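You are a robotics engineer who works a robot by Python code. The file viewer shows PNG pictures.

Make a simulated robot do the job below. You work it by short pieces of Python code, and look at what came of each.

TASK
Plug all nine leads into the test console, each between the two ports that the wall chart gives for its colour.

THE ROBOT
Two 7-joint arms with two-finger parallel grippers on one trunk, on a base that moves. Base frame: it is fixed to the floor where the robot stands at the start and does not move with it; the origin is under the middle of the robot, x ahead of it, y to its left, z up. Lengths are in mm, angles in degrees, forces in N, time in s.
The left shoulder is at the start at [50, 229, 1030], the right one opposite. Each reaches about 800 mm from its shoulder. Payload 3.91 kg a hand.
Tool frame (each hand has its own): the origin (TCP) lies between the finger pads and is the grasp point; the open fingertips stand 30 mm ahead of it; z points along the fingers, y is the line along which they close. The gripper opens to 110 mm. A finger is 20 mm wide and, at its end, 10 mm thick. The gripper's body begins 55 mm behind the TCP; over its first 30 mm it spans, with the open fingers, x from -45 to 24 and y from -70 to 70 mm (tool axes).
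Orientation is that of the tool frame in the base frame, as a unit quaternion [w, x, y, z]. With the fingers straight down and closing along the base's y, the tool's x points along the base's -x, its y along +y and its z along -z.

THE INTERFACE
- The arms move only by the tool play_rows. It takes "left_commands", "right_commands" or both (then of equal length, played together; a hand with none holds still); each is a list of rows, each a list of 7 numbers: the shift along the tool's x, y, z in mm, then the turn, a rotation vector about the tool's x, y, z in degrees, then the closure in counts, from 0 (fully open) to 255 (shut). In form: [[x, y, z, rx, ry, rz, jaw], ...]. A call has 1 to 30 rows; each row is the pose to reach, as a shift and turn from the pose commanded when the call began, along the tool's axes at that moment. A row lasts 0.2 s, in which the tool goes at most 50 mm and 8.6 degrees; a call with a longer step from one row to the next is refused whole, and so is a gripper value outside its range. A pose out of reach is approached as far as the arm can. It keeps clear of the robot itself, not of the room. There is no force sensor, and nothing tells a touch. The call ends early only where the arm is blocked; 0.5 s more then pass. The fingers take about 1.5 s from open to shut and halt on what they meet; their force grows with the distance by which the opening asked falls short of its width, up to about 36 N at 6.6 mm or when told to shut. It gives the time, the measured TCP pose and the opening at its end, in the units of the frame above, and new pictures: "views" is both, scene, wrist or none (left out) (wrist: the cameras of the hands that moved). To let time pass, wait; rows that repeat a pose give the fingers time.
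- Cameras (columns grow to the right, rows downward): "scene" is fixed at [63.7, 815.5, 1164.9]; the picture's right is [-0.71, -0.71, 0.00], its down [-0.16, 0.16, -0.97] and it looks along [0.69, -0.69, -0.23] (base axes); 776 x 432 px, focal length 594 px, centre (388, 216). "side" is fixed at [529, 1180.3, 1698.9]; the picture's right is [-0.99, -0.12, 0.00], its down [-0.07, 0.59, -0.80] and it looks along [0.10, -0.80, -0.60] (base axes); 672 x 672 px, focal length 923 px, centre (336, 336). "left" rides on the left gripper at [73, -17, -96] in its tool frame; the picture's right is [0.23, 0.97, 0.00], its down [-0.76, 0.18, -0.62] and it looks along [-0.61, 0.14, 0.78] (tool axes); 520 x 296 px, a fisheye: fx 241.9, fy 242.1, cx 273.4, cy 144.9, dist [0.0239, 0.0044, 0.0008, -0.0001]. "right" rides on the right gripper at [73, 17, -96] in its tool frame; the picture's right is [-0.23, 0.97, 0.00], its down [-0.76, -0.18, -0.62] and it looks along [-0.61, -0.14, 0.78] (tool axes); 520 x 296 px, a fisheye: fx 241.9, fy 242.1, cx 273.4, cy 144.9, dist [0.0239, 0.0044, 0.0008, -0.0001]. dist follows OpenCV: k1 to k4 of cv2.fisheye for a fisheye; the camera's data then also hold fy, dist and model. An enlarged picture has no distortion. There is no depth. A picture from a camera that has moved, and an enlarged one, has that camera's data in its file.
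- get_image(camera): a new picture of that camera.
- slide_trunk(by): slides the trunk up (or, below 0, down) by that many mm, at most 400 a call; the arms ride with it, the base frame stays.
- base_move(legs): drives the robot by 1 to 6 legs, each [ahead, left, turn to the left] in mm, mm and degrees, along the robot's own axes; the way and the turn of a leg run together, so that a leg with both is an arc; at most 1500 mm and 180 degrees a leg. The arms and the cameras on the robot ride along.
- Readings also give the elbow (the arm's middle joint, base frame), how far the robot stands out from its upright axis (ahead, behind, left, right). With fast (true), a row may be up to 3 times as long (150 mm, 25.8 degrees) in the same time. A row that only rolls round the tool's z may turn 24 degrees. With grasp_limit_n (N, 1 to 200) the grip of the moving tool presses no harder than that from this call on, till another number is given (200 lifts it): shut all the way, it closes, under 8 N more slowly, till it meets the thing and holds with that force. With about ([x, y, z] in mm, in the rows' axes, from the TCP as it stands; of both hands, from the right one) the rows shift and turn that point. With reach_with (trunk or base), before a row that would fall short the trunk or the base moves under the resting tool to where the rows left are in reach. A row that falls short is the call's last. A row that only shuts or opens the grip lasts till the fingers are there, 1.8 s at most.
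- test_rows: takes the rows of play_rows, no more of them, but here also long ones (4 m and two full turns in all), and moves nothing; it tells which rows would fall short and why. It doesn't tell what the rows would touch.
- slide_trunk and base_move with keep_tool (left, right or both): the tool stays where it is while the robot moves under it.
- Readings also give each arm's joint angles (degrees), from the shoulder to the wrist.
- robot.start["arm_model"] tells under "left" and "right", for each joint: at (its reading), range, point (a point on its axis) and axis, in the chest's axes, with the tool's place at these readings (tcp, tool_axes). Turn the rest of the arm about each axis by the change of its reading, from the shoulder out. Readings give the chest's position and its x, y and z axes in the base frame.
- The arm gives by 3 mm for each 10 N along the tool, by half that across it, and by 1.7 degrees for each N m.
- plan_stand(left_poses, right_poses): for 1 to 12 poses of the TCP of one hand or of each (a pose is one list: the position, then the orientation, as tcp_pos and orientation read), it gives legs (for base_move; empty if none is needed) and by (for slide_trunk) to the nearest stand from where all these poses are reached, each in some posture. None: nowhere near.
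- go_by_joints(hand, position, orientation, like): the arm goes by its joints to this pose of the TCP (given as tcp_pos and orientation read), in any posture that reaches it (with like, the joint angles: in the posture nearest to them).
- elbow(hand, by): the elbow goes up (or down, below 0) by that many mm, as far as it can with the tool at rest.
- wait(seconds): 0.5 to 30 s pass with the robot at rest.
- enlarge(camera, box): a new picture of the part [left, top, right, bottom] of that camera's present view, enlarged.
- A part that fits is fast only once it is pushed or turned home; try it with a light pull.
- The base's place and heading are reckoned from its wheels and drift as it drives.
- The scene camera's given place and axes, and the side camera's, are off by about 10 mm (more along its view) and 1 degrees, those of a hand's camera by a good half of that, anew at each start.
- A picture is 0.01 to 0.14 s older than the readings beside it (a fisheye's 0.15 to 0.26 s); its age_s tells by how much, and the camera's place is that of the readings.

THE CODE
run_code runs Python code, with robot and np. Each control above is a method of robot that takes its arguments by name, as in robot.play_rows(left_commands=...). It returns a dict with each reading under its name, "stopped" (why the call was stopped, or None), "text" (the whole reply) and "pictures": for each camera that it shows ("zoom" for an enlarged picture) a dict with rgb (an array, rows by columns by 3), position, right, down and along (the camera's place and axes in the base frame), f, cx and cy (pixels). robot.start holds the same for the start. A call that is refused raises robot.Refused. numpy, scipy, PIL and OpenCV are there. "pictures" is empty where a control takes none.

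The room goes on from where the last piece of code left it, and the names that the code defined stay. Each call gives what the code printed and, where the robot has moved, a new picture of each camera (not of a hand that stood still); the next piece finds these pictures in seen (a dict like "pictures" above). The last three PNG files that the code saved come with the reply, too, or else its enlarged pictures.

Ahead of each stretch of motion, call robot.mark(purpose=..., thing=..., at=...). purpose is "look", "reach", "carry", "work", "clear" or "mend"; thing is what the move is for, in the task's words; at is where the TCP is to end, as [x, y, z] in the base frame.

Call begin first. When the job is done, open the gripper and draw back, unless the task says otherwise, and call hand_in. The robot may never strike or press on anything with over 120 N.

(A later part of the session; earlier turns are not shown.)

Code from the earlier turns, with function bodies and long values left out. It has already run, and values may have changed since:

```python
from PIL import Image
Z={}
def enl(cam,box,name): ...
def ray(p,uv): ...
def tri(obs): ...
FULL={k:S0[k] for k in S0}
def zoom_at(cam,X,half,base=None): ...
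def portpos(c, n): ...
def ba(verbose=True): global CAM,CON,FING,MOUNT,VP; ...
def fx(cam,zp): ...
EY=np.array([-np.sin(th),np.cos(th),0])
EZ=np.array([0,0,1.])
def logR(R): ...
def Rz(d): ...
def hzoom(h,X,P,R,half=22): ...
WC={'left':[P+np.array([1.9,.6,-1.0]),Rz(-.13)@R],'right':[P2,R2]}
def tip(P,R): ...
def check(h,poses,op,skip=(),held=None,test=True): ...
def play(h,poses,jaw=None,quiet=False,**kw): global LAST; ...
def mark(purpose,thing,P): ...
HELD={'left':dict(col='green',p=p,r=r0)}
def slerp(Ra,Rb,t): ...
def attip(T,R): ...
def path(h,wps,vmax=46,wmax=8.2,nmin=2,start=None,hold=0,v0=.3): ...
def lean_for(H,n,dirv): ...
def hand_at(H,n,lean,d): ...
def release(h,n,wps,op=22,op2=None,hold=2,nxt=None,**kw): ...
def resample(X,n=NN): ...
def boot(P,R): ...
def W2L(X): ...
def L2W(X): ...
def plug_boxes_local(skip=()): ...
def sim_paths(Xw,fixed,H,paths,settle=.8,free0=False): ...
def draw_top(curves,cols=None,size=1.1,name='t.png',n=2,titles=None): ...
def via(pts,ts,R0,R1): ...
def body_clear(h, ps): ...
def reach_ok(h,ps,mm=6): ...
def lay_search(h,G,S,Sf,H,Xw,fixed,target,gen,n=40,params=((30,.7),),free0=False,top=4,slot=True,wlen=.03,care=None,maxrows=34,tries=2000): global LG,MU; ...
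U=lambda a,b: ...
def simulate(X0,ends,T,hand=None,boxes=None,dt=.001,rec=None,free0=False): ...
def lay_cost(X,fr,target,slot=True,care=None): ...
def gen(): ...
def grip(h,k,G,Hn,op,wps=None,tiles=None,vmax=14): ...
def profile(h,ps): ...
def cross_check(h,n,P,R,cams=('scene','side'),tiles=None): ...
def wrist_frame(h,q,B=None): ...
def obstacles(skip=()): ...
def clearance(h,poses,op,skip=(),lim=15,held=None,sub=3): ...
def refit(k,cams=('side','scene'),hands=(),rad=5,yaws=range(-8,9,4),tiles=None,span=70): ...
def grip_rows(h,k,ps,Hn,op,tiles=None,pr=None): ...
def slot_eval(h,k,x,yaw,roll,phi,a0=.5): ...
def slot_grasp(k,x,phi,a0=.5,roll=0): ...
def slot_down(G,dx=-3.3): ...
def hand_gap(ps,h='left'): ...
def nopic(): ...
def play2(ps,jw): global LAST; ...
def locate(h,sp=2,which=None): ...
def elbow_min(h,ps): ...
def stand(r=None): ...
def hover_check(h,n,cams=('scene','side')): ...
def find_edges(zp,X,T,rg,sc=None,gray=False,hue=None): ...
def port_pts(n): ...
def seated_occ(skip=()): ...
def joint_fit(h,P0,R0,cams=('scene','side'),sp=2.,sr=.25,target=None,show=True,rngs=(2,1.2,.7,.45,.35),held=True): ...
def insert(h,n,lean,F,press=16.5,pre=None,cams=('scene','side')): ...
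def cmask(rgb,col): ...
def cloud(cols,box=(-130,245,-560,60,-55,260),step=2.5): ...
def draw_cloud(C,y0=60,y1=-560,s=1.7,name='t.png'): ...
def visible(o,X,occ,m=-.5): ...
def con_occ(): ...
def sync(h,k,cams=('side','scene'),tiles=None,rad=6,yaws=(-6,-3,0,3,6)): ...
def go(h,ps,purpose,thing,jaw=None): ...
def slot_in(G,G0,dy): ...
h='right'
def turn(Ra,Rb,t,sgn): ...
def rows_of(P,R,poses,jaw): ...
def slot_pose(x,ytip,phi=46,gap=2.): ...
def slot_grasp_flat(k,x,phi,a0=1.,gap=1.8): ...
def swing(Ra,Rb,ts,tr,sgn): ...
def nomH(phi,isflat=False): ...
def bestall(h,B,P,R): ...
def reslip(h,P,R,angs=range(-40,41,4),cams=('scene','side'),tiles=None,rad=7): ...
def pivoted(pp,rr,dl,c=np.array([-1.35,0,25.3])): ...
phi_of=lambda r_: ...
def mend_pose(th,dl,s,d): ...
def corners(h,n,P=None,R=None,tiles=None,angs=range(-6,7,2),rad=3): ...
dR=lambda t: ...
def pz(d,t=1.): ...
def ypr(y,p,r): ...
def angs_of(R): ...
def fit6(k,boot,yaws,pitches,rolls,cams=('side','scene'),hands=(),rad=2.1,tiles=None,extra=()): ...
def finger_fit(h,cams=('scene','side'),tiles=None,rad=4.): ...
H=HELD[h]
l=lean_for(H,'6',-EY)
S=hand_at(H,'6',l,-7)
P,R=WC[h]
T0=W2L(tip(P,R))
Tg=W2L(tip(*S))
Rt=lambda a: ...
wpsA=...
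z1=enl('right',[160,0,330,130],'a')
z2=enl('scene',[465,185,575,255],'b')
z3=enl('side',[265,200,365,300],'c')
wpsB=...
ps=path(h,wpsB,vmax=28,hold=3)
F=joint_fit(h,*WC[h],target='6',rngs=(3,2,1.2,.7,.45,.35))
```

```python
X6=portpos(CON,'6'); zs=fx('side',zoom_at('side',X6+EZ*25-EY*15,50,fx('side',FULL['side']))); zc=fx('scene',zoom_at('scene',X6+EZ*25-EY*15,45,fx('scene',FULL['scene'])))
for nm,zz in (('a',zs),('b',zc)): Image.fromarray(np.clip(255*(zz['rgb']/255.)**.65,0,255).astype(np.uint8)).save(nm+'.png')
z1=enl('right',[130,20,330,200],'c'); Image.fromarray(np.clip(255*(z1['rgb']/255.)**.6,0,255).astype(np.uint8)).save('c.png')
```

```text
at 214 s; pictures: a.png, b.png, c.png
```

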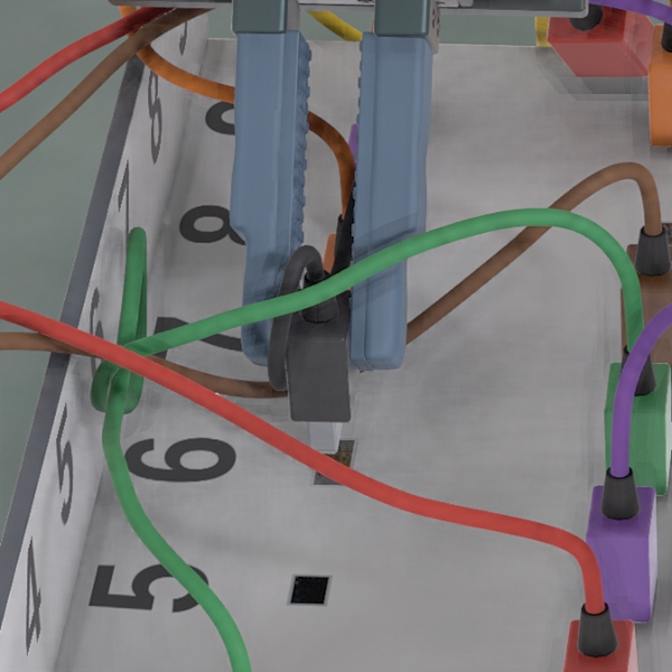

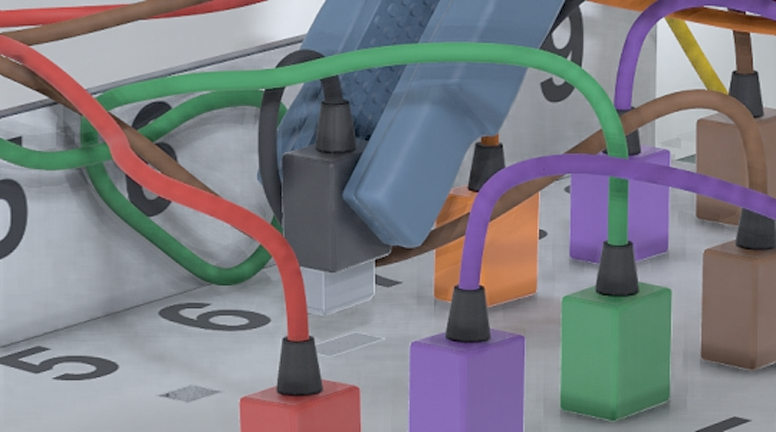

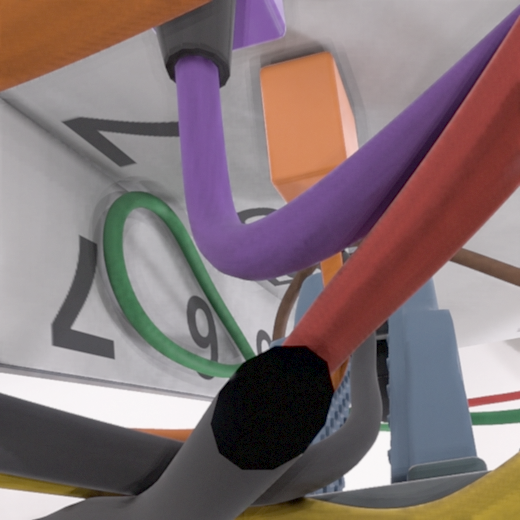

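```python
def tri_curve(ca,A,cb,Bp,n=25):
    Bp=np.array(Bp,float); Bs=np.vstack([np.linspace(Bp[i],Bp[i+1],n,endpoint=False) for i in range(len(Bp)-1)]+[Bp[-1:]]); out=[]
    for a in A:
        o,d_=ray(ca,a); bs=None
        for b in Bs:
            o2,d2=ray(cb,b); nn=np.cross(d_,d2); e=abs((o2-o)@nn)/np.linalg.norm(nn)
            if bs is None or e<bs[0]: bs=(e,b)
        X,_=tri([(ca,a),(cb,bs[1])]); out.append((X,bs[0]))
    return out
for X,e in tri_curve(zs,[(410,338),(450,305),(490,272),(530,240),(570,205)],zc,[(350,268),(385,258),(440,238),(480,218),(520,195),(570,160),(620,125)]): print(W2L(X)-W2L(X6),'%.1f'%e)
print()
for X,e in tri_curve(zs,[(283,391),(255,390),(225,383),(190,370),(150,358)],zc,[(300,250),(260,228),(215,195),(170,168),(130,135),(80,100)]): print(W2L(X)-W2L(X6),'%.1f'%e)
print()
for X,e in tri_curve(zs,[(300,257),(285,290),(277,330),(277,365),(283,385)],zc,[(310,57),(280,70),(268,100),(266,150),(270,190),(280,220),(295,240)]): print(W2L(X)-W2L(X6),'%.1f'%e)
print(W2L(F['P']+F['R']@[10,7,30])-W2L(X6),W2L(F['P']+F['R']@F['p'])-W2L(X6)); nopic()
```

```text
[-16.87 -15.99  24.35] 0.1
[-25.82 -20.72  30.49] 0.1
[-34.96 -24.09  37.65] 0.0
[-44.18 -26.6   45.13] 0.1
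[-52.43 -27.35  52.07] 4.4

[11.04  0.18 19.18] 1.2
[16.94  1.6  20.9 ] 0.0
[22.83  6.92 26.33] 0.0
[30.83  5.7  28.79] 0.0
[40.09  3.73 30.47] 0.0

[ 3.76  8.55 62.23] 0.1
[ 6.58 14.83 57.59] 0.1
[ 9.08 14.19 46.23] 0.1
[ 9.82 12.44 35.58] 0.1
[ 9.11 10.26 28.54] 0.0
[-5.9  -7.4  21.93] [ 1.16  0.23 30.2 ]
at 214 s; pictures: n.png
```

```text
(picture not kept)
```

```python
WC[h]=[F['P'],F['R']]; H['p'],H['r']=F['p'],F['r']; S=hand_at(H,'6',l,-7); Tg=W2L(tip(*S))
wps=[attip(L2W(Tg+[-10,6,11]),S[1]),attip(L2W(Tg+[-24,18,22]),S[1])]
ps=path(h,wps,vmax=14,hold=1); print(clearance(h,ps,13,held=(H['p'],H['r'])))
mark('mend','black lead',S[0]); play(h,ps)
enl('side',[215,230,345,360],'a'); enl('scene',[370,170,520,260],'b')
```

```text
{('plug', 'console'): (10.5, 0)}
t 215.8 read-cmd [ 0.39 -2.04  1.12] [-0.14  0.32 -0.04] open 12.9 q [  86   49 -103  102  118  -43  -54] elb [ 592 -324 1169] chest z 1192.2
at 216 s; pictures: scene, right, side, a.png, b.png
```

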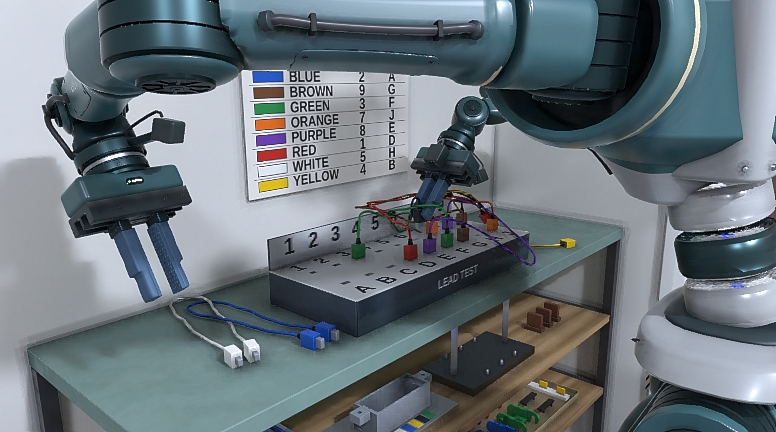

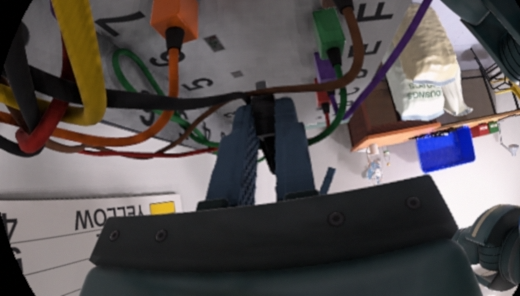

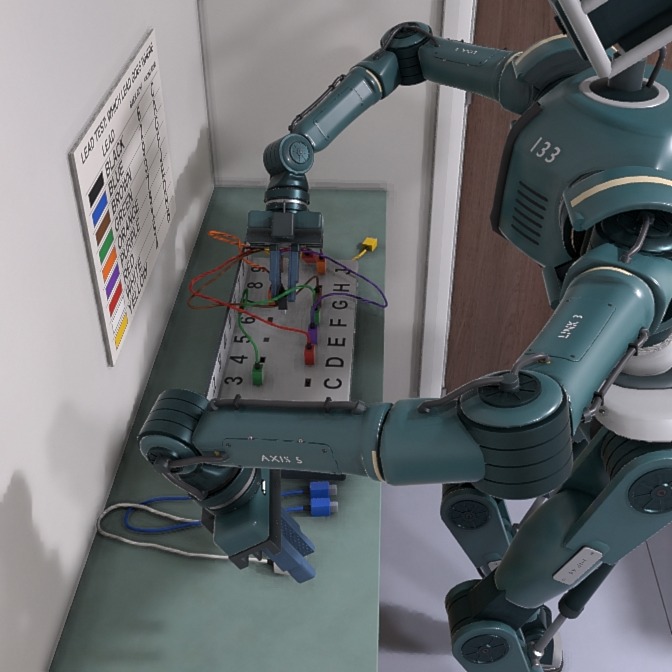

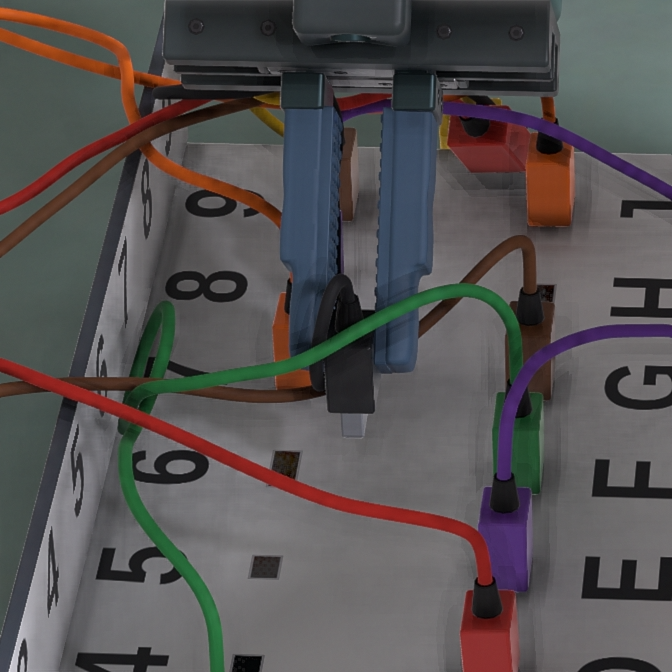

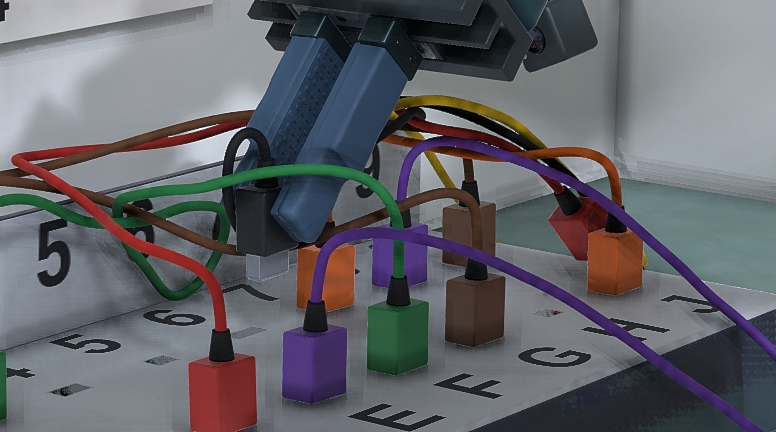

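```python
z1=enl('right',[205,55,325,175],'a'); Image.fromarray(np.clip(255*(z1['rgb']/255.)**.5,0,255).astype(np.uint8)).save('a.png')
z1=enl('scene',[400,190,460,230],'b'); Image.fromarray(np.clip(255*(z1['rgb']/255.)**.6,0,255).astype(np.uint8)).save('b.png')
z1=enl('right',[0,0,260,200],'c'); Image.fromarray(np.clip(255*(z1['rgb']/255.)**.55,0,255).astype(np.uint8)).save('c.png')
```

```text
at 216 s; pictures: a.png, b.png, c.png
```

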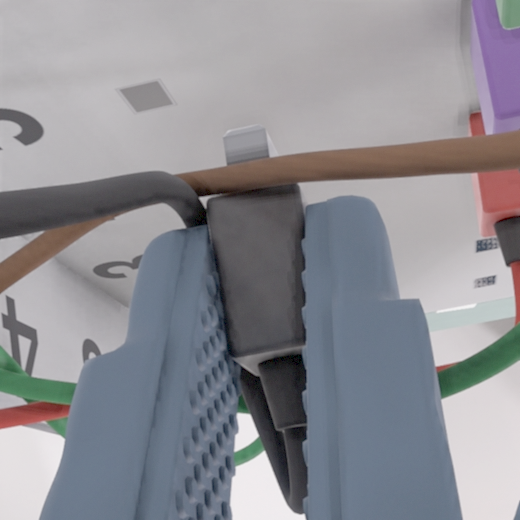

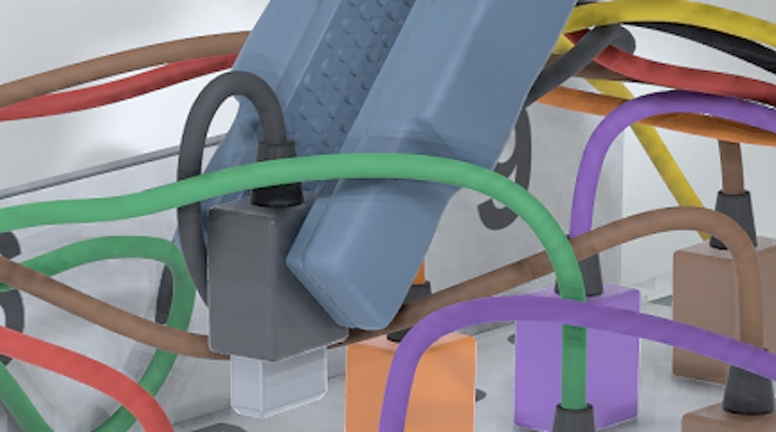

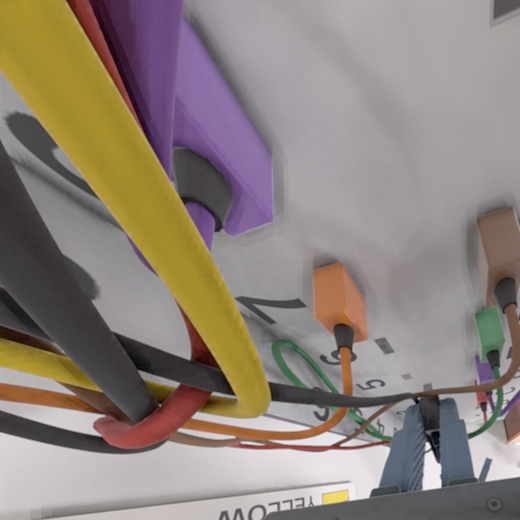

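```python
wps=[attip(L2W([40,-232,85]),S[1]),attip(L2W([35,-255,116]),S[1]),attip(L2W([36,-288,122]),S[1])]
ps=path(h,wps,vmax=24,hold=1); check(h,ps,13,held=(H['p'],H['r']),test=False)
go(h,ps,'mend','black lead')
enl('side',[190,170,400,380],'a'); enl('scene',[370,130,590,270],'b')
```

```text
9 rows; ik: min margin 33, max step 4, end [ 104   58 -114  107  131  -49  -61], none at []
  clear: {}
t 217.7 read-cmd [-0.26 -0.88  0.63] [0.   0.25 0.05] open 12.9 q [  94   60 -101  107  125  -54  -56] elb [ 548 -366 1201] chest z 1189.2
at 218 s; pictures: scene, right, side, a.png, b.png
```

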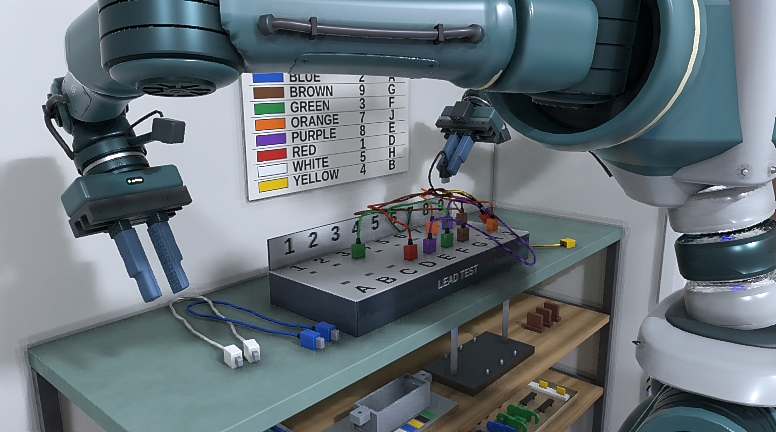

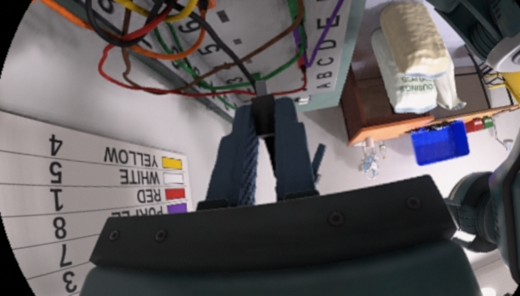

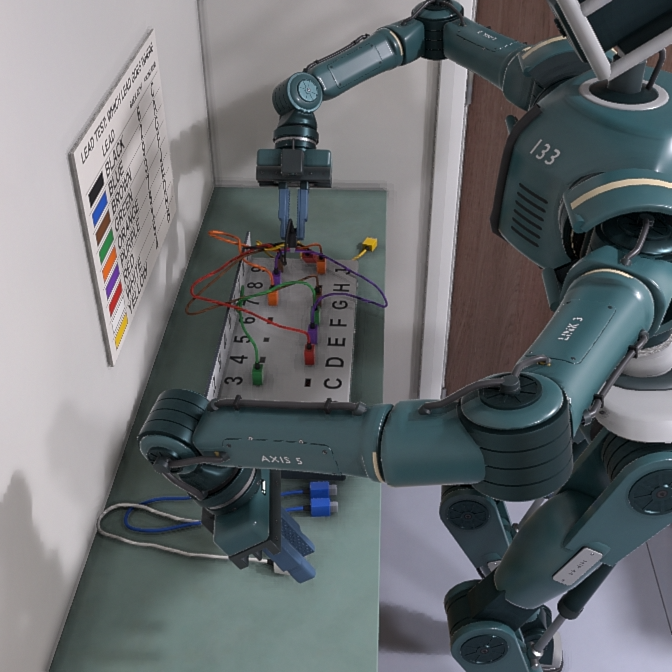

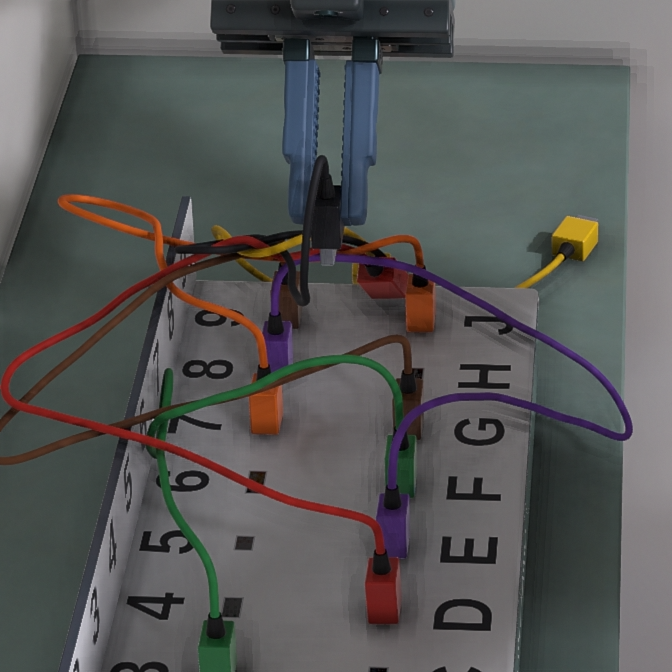

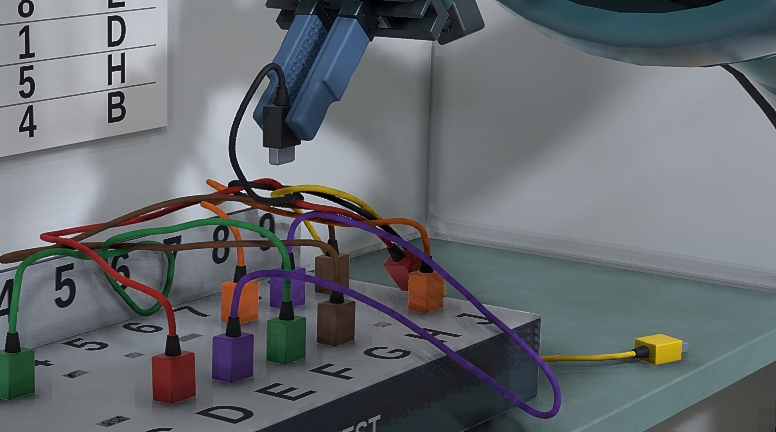

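```python
Ry=lambda a:Rz(a)@S[1]
wps=[attip(L2W([50,-284,118]),Ry(-28)),attip(L2W([66,-277,98]),Ry(-45)),attip(L2W([69,-274,66]),Ry(-45))]
wps2=[attip(L2W([70,-268,48]),Ry(-27)),attip(L2W([70,-256,35]),Ry(-7)),S]
ps=path(h,wps,vmax=24,hold=1); check(h,ps+path(h,wps2,start=ps[-1]),13,held=(H['p'],H['r']),test=False); print(body_clear(h,ps))
go(h,ps,'carry','black lead')
enl('side',[200,190,380,370],'a'); enl('scene',[370,140,560,260],'b')
```

```text
20 rows; ik: min margin 20, max step 17, end [ 76  48 -94  95 116 -49 -59], none at []
  clear: {('plug', 'plug7'): (2.5, 13), ('finger', 'plug7'): (9.2, 14), ('plug', 'console'): (7.0, 19)}
171.68322475168853
t 220.1 read-cmd [-1.03 -1.45  0.37] [-0.16  0.06 -0.06] open 12.9 q [  93   57 -111  122   56  -36   36] elb [ 559 -358 1194] chest z 1192.0
at 220 s; pictures: scene, right, side, a.png, b.png
```

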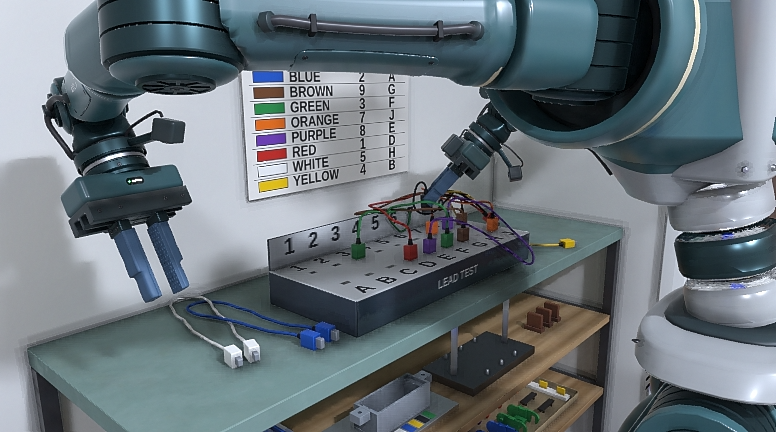

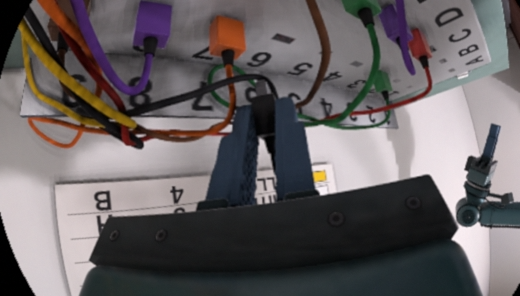

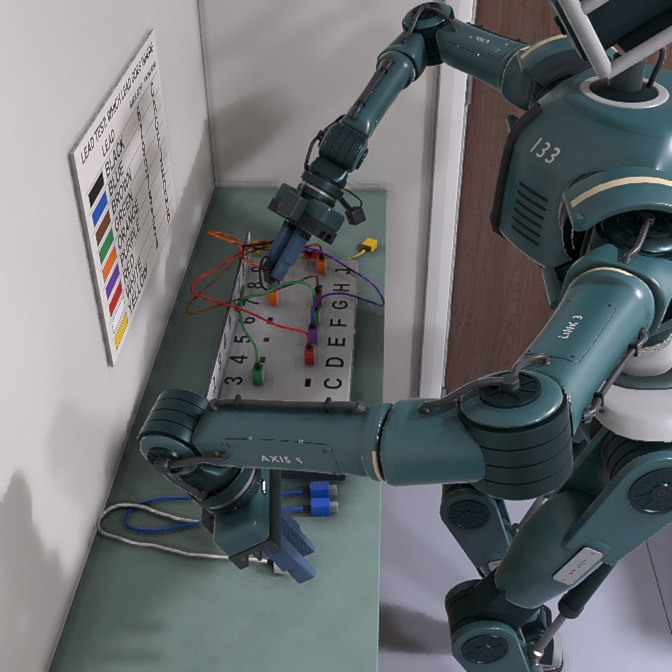

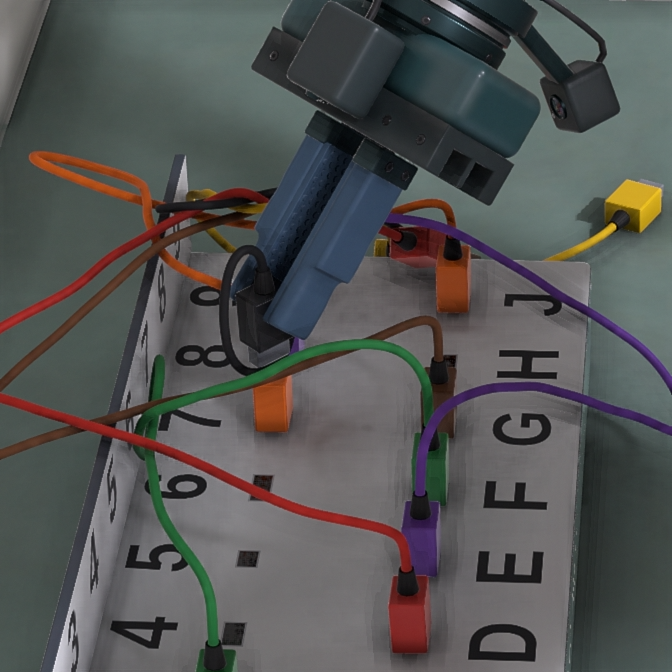

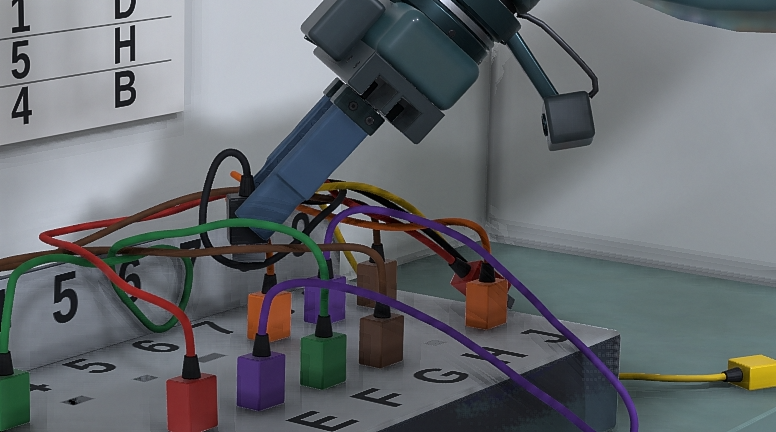

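```python
zs,zc=fx('side',Z['a']),fx('scene',Z['b']); P,R=WC[h]; Pp=P+R@H['p']; print('plug',W2L(Pp))
for X,e in tri_curve(zc,[(243,163),(230,152),(213,168),(204,195),(202,225),(210,255),(235,267)],zs,[(263,275),(260,255),(245,249),(230,262),(224,295),(225,330),(234,358),(252,372),(280,366),(295,345)]): print(W2L(X)-W2L(Pp),'%.1f'%e)
zh=hzoom(h,Pp-EY*30,P,R,120); Image.fromarray(np.clip(255*(zh['rgb']/255.)**.55,0,255).astype(np.uint8)).save('c.png')
z1=enl('scene',[400,172,470,222],'b'); Image.fromarray(np.clip(255*(z1['rgb']/255.)**.6,0,255).astype(np.uint8)).save('b.png')
z1=enl('side',[245,235,315,305],'a'); Image.fromarray(np.clip(255*(z1['rgb']/255.)**.6,0,255).astype(np.uint8)).save('a.png')
```

```text
plug [  69.16 -273.92   67.61]
[-0.44  4.14 28.69] 0.0
[ 6.09  6.4  33.85] 0.0
[12.07 12.47 25.85] 0.0
[-19.54  58.48  23.03] 0.0
[-9.21 47.2   5.15] 0.0
[  3.58  23.51 -14.69] 2.8
[ 11.75  -5.63 -28.31] 0.0
at 220 s; pictures: c.png, b.png, a.png
```

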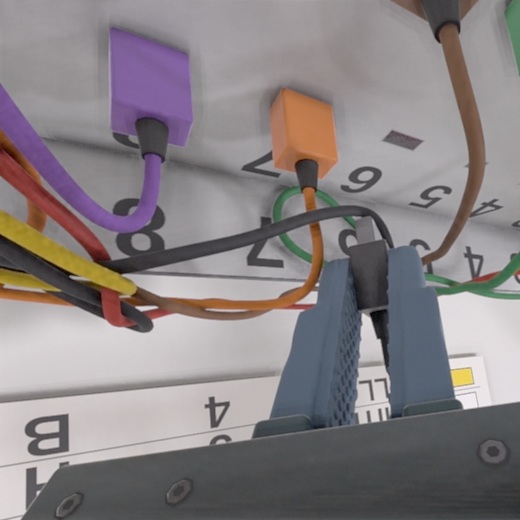

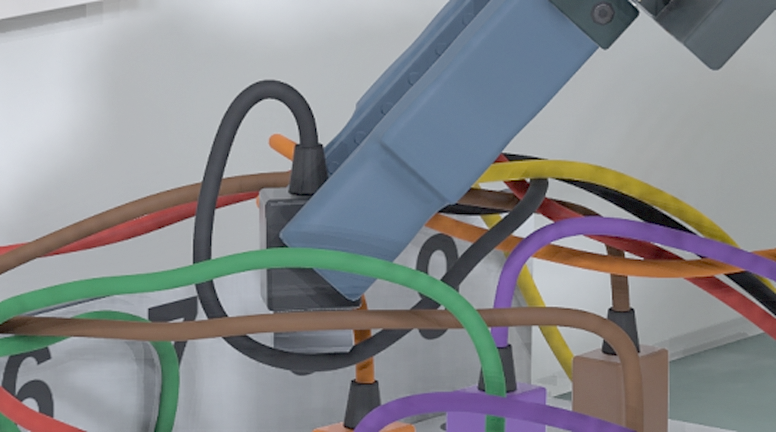

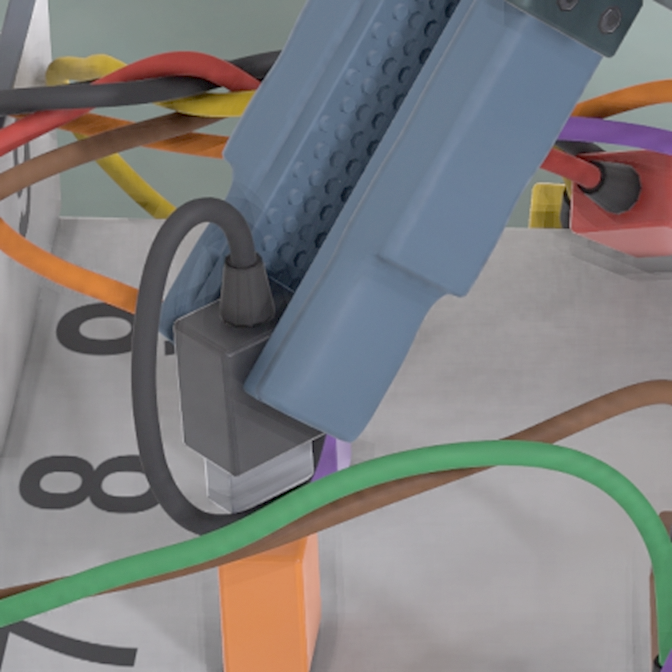

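```python
wps=[attip(L2W([78,-273,66]),Ry(-12)),attip(L2W([88,-270,63]),Ry(18)),attip(L2W([90,-267,58]),Ry(34))]
ps=path(h,wps,vmax=24,hold=1); check(h,ps,13,held=(H['p'],H['r']),test=False); profile(h,ps[::3])
go(h,ps,'mend','black lead')
z1=enl('scene',[385,160,485,235],'b'); Image.fromarray(np.clip(255*(z1['rgb']/255.)**.7,0,255).astype(np.uint8)).save('b.png')
z1=enl('side',[215,225,325,335],'a'); Image.fromarray(np.clip(255*(z1['rgb']/255.)**.7,0,255).astype(np.uint8)).save('a.png')
```

```text
14 rows; ik: min margin 23, max step 22, end [ 81  33 -93  65 129 -83 -98], none at []
  clear: {('plug', 'plug7'): (11.7, 7), ('finger', 'sign'): (14.2, 12)}
23/179 34/234 51/290 37/325 31/331
t 223.3 read-cmd [ 0.28 -1.91  0.05] [-0.01  0.13 -0.24] open 12.9 q [ 85  33 -99  65 134 -82 -99] elb [ 638 -253 1159] chest z 1188.0
at 223 s; pictures: scene, right, side, b.png, a.png
```

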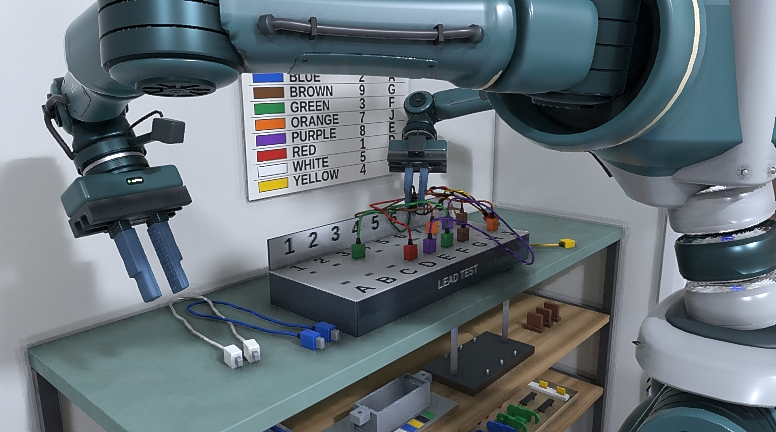

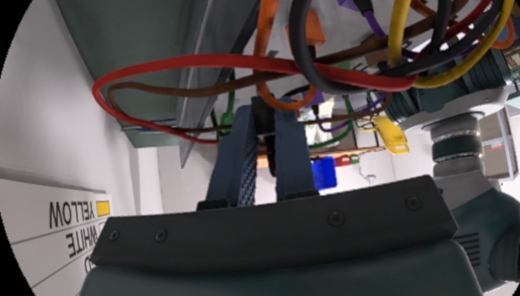

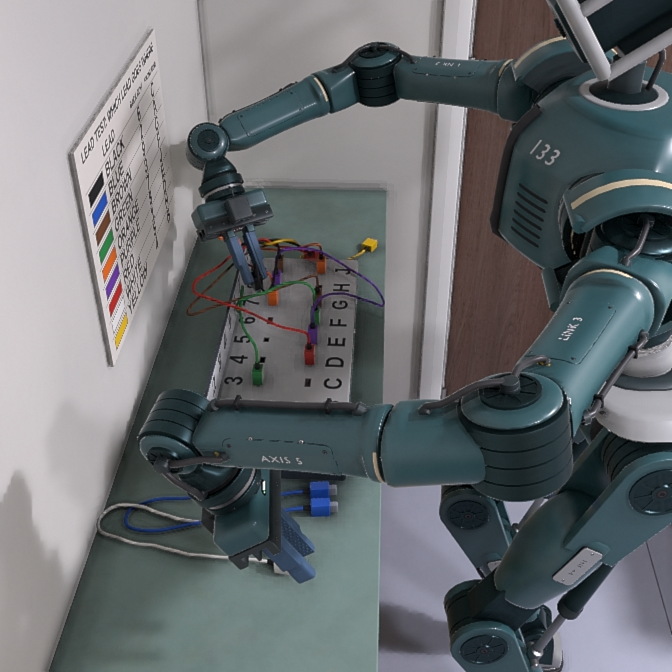

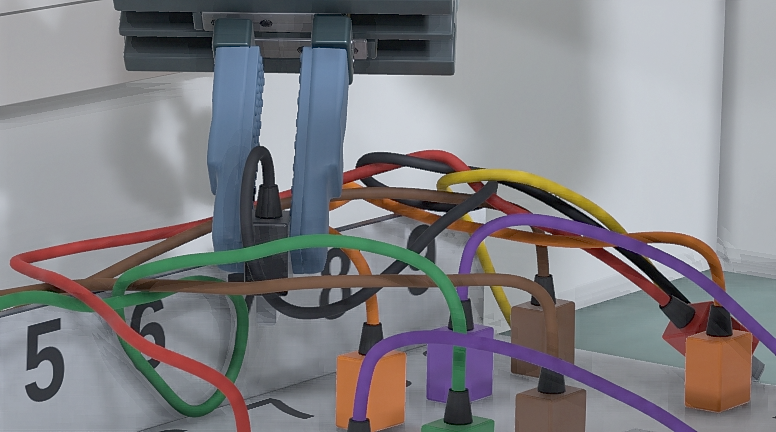

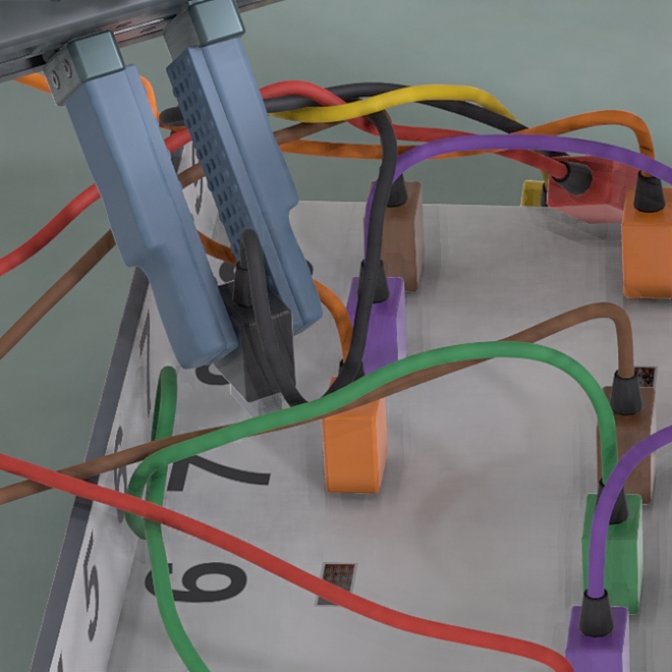

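```python
S2=hand_at(H,'6',-l,-7); Tg2=W2L(tip(*S2)); print(Tg2,np.degrees(logR(S2[1]@Ry(-180).T)),clearance(h,[hand_at(H,'6',-l,11)],22))
wps=[attip(L2W([82,-272,88]),Ry(18)),attip(L2W([72,-278,118]),Ry(-15)),attip(L2W([72,-282,128]),Ry(-60)),attip(L2W([74,-282,128]),Ry(-105)),attip(L2W([72,-279,122]),Ry(-150)),attip(L2W([70,-275,95]),Ry(-180)),attip(L2W([70,-272,62]),S2[1])]
wps2=[attip(L2W([70,-264,44]),S2[1]),attip(L2W([70,-252,32]),S2[1]),S2,hand_at(H,'6',-l,16)]
ps=path(h,wps+wps2); check(h,ps,13,held=None,test=True); profile(h,ps[::2]); print(elbow_min(h,ps),hand_gap(ps,'right'))
for q in ps[::4]: print(bestall(h,stand(),*q))
```

```text
[  70.31 -245.56   27.39] [ 0. -0. -0.] {('finger', 'console'): (2.7, 0), ('rail', 'sign'): (6.7, 0), ('cam', 'sign'): (11.5, 0), ('cam', 'plug3'): (4.7, 0)}
32 rows; ik: min margin 6, max step 18, end [  91   -5 -122   67   90 -101  160], none at []
  clear: {('finger', 'console'): (-2.3, 31), ('cam', 'sign'): (11.5, 30), ('cam', 'plug3'): (3.0, 31), ('rail', 'sign'): (1.7, 31)}
  test: every row is in reach
33/329 40/310 48/284 37/253 27/212 19/176 14/149 13/133 15/128 21/134 26/150 23/176 20/209 16/247 12/262 12/261
-373.6806017230392 317.7492958963426
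33 [ 82  35 -93  68 130 -82 -95] | 38 [  90   34 -108   68  -39   77   80]
48 [ 75  52 -77  95 115 -66 -57] | 48 [ 89  52 -96  95 -55  58 118]
27 [ 104   60 -112  116   98  -36   -8] | 13 [-50 133  33 116 -54  16 155]
14 [ 121   49 -130  129   52  -41   71] | 14 [ 121   49 -130  129 -128   41 -109]
15 [ 124   29 -131  128   54  -64  114] | 15 [ 124   29 -131  128 -126   64  -66]
26 [ 114   18 -120  115   70  -88  133] | 26 [ 114   18 -120  115 -110   88  -47]
20 [ 114    5 -125   95   92  -94  149] | 20 [ 114    5 -125   95  -88   94  -31]
12 [ 103   -5 -132   74  103  -94  160] | 18 [ 101   -4 -129   74  -80   97  -20]
at 223 s; pictures: scene, side
```

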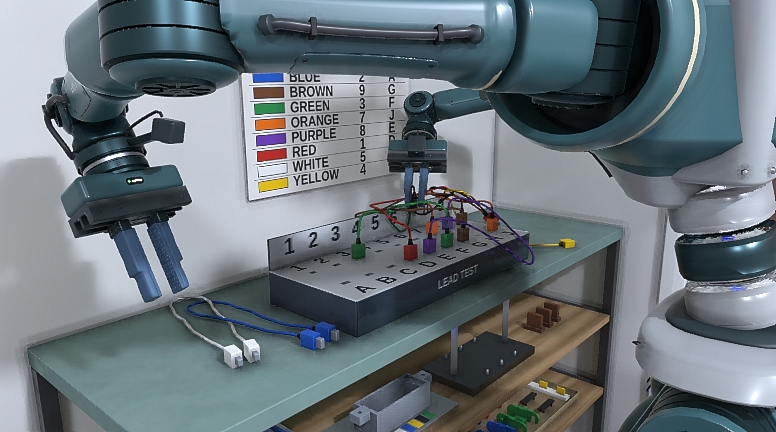

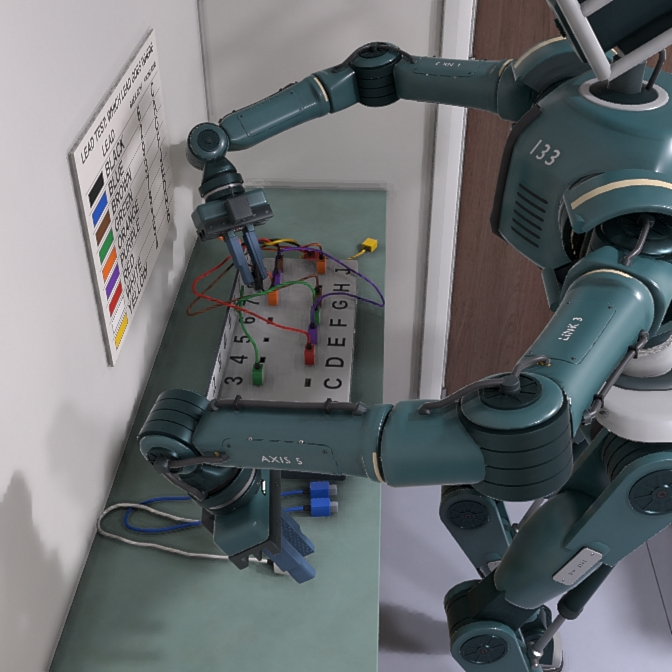

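```python
l=-l; S=S2
ps=path(h,wps,wmax=8.3); print(len(ps)); go(h,ps,'mend','black lead')
z1=enl('scene',[385,160,505,245],'b'); Image.fromarray(np.clip(255*(z1['rgb']/255.)**.7,0,255).astype(np.uint8)).save('b.png')
z1=enl('side',[215,225,345,355],'a'); Image.fromarray(np.clip(255*(z1['rgb']/255.)**.7,0,255).astype(np.uint8)).save('a.png')
```

```text
30
t 229.8 read-cmd [-0.91 -2.38 -0.22] [ 0.16 -0.01  0.19] open 12.9 q [ 100    1 -122   77   95 -102  160] elb [ 666  -86 1232] chest z 1188.6
at 230 s; pictures: scene, right, side, b.png, a.png
```

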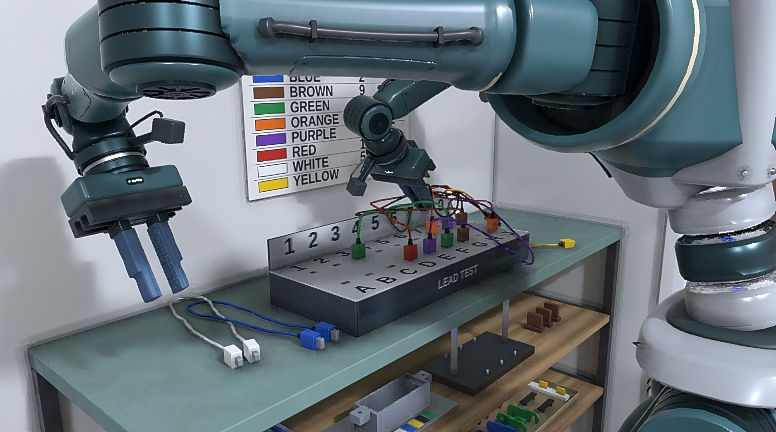

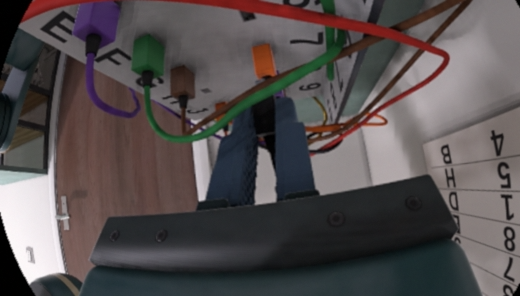

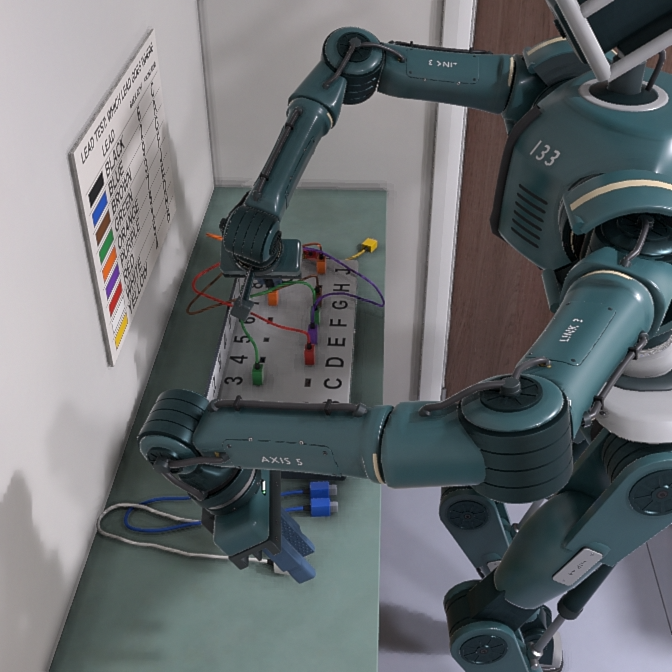

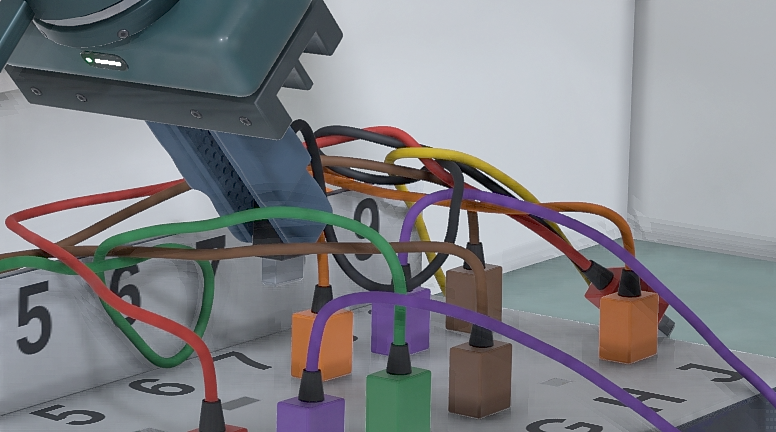

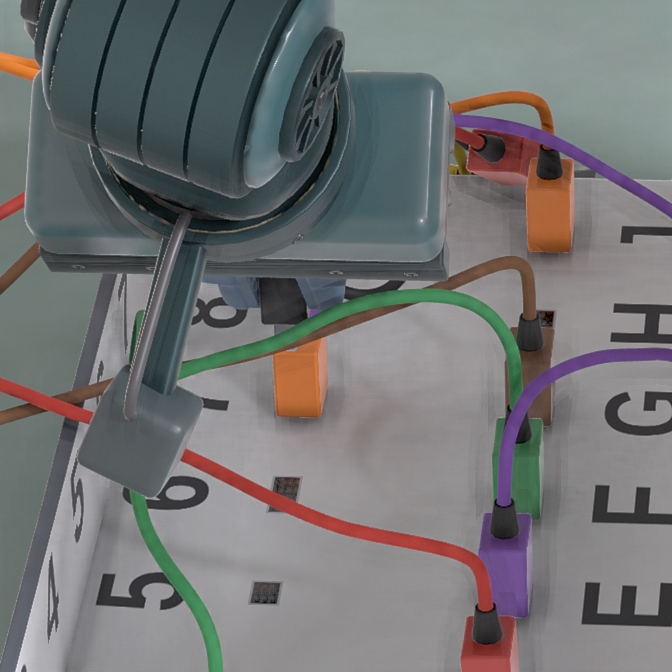

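```python
F=joint_fit(h,*WC[h],target='6',rngs=(3,2,1.2,.7,.45,.35))
```

```text
blobs H 0.01 edges 6:6/0.12 7:4/0.13 8:1/0.13 9:0/0.17 E:3/0.15 F:4/0.14 G:4/0.14 J:2/0.13 hand:16/0.13 scene:48/0.13 side:26/0.16
hand-cmd [-0.12  0.75 -0.99] [0.15 0.03 0.14] slip [ 0.53  0.08  0.08 -0.06 -0.84 -0.11]
NOSE [ -0.39 -25.17  40.04] sd [0.09 0.16 0.08]
at 230 s; pictures: t.png
```

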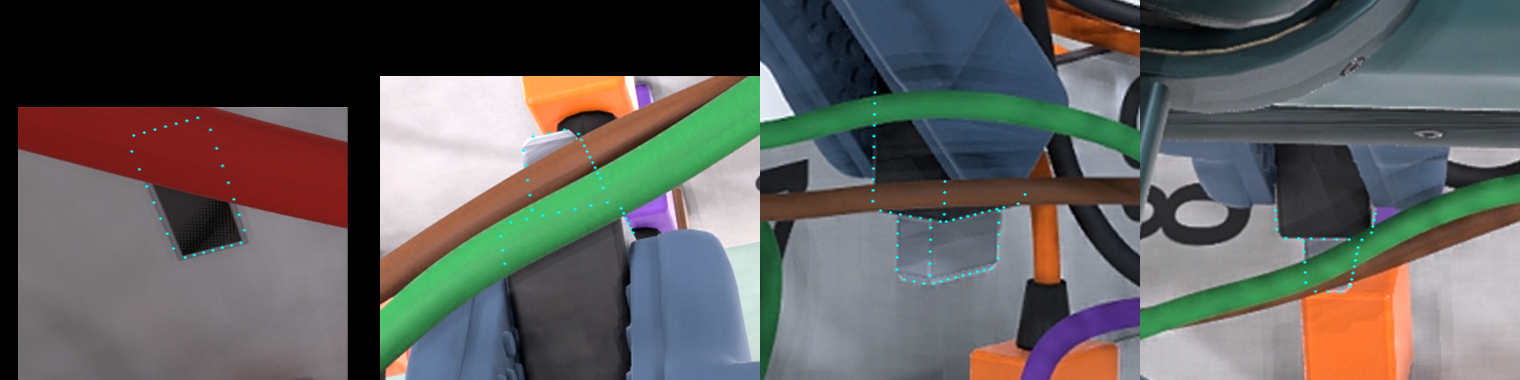

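```python
WC[h]=[F['P'],F['R']]; H['p'],H['r']=F['p'],F['r']; S=hand_at(H,'6',l,-6); Tg=W2L(tip(*S))
wps=[attip(L2W(Tg+[0,-24.5,20]),S[1]),attip(L2W(Tg+[0,-22,8]),S[1]),attip(L2W(Tg+[0,-12,3]),S[1]),S]
ps=path(h,wps,vmax=12,hold=3); check(h,ps,13,held=(H['p'],H['r']),test=False)
go(h,ps,'carry','black lead')
F=joint_fit(h,*WC[h],target='6',rngs=(2,1.2,.7,.45,.35))
z1=enl('scene',[375,180,475,250],'b'); Image.fromarray(np.clip(255*(z1['rgb']/255.)**.7,0,255).astype(np.uint8)).save('b.png')
```

```text
11 rows; ik: min margin 11, max step 2, end [  93   -5 -121   68   91 -103  160], none at []
  clear: {('plug', 'plug7'): (4.1, 1), ('finger', 'plug7'): (13.8, 3), ('plug', 'console'): (6.0, 7)}
t 232.2 read-cmd [-0.47 -1.86  0.89] [-0.18  0.12 -0.13] open 12.9 q [  95   -6 -124   68   95 -101  160] elb [ 664  -51 1205] chest z 1187.3
blobs 5 0.02 edges 6:10/0.16 D:5/0.14 E:3/0.15 F:4/0.15 G:4/0.16 H:1/0.10 hand:24/0.07 scene:46/0.15 side:18/0.13
hand-cmd [0.53 0.93 0.36] [-0.06  0.07 -0.11] slip [ 0.09  0.13 -0.42 -0.1  -0.44  0.24]
NOSE [0.28 0.6  6.29] sd [0.06 0.15 0.08]
at 232 s; pictures: scene, right, side, t.png, b.png
```

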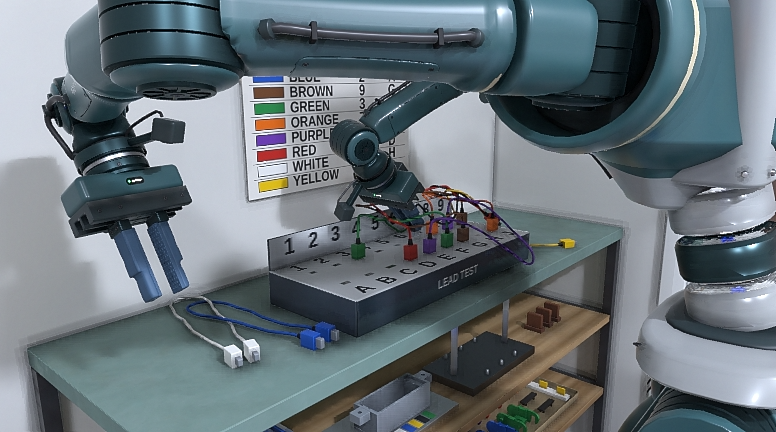

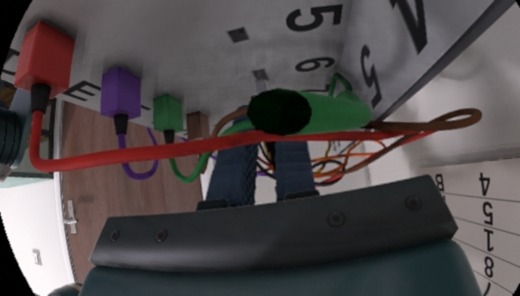

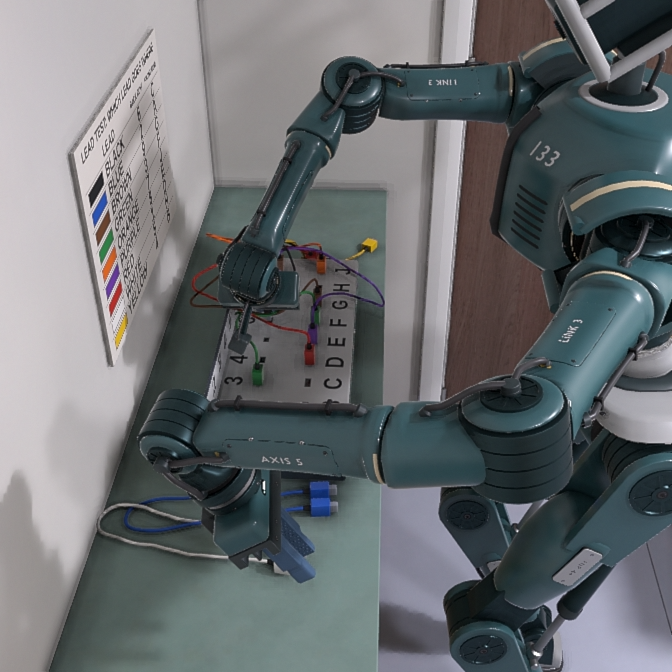

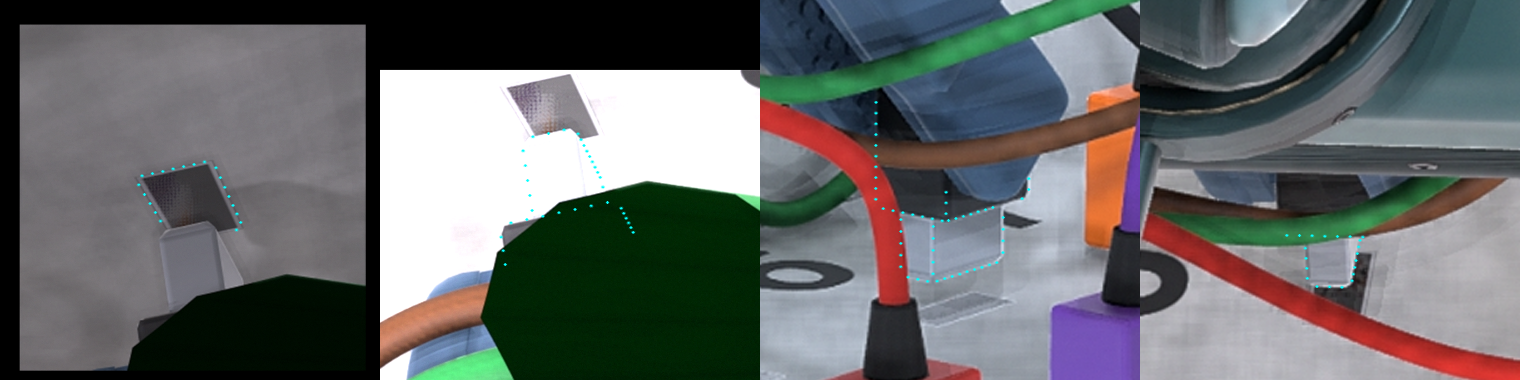

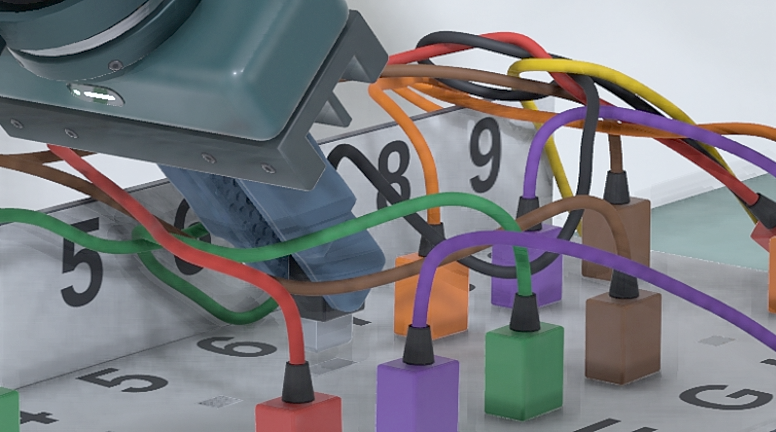

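```python
F=insert(h,'6',l,F)
z1=enl('scene',[375,180,475,250],'b'); Image.fromarray(np.clip(255*(z1['rgb']/255.)**.7,0,255).astype(np.uint8)).save('b.png')
```

```text
t 235.7 read-cmd [-0.64 -3.52 -2.41] [0.18 0.13 0.04] open 12.9 q [  93   -6 -125   67   93 -100  161] elb [ 659  -48 1192] chest z 1187.2
blobs  0.00 edges 5:12/0.16 6:3/0.08 D:5/0.15 E:3/0.13 F:4/0.11 G:3/0.13 H:0/0.00 hand:6/0.15 scene:10/0.17
hand-cmd [ 0.19 -0.02 -1.56] [ 0.02 -0.09  0.04] slip [-1.66 -0.04  0.16  0.01 -0.05  0.02]
NOSE [ 0.3   0.15 -7.91] sd [0.18 0.32 0.19]
NOT SEATED?
at 236 s; pictures: scene, right, side, t.png, b.png
```

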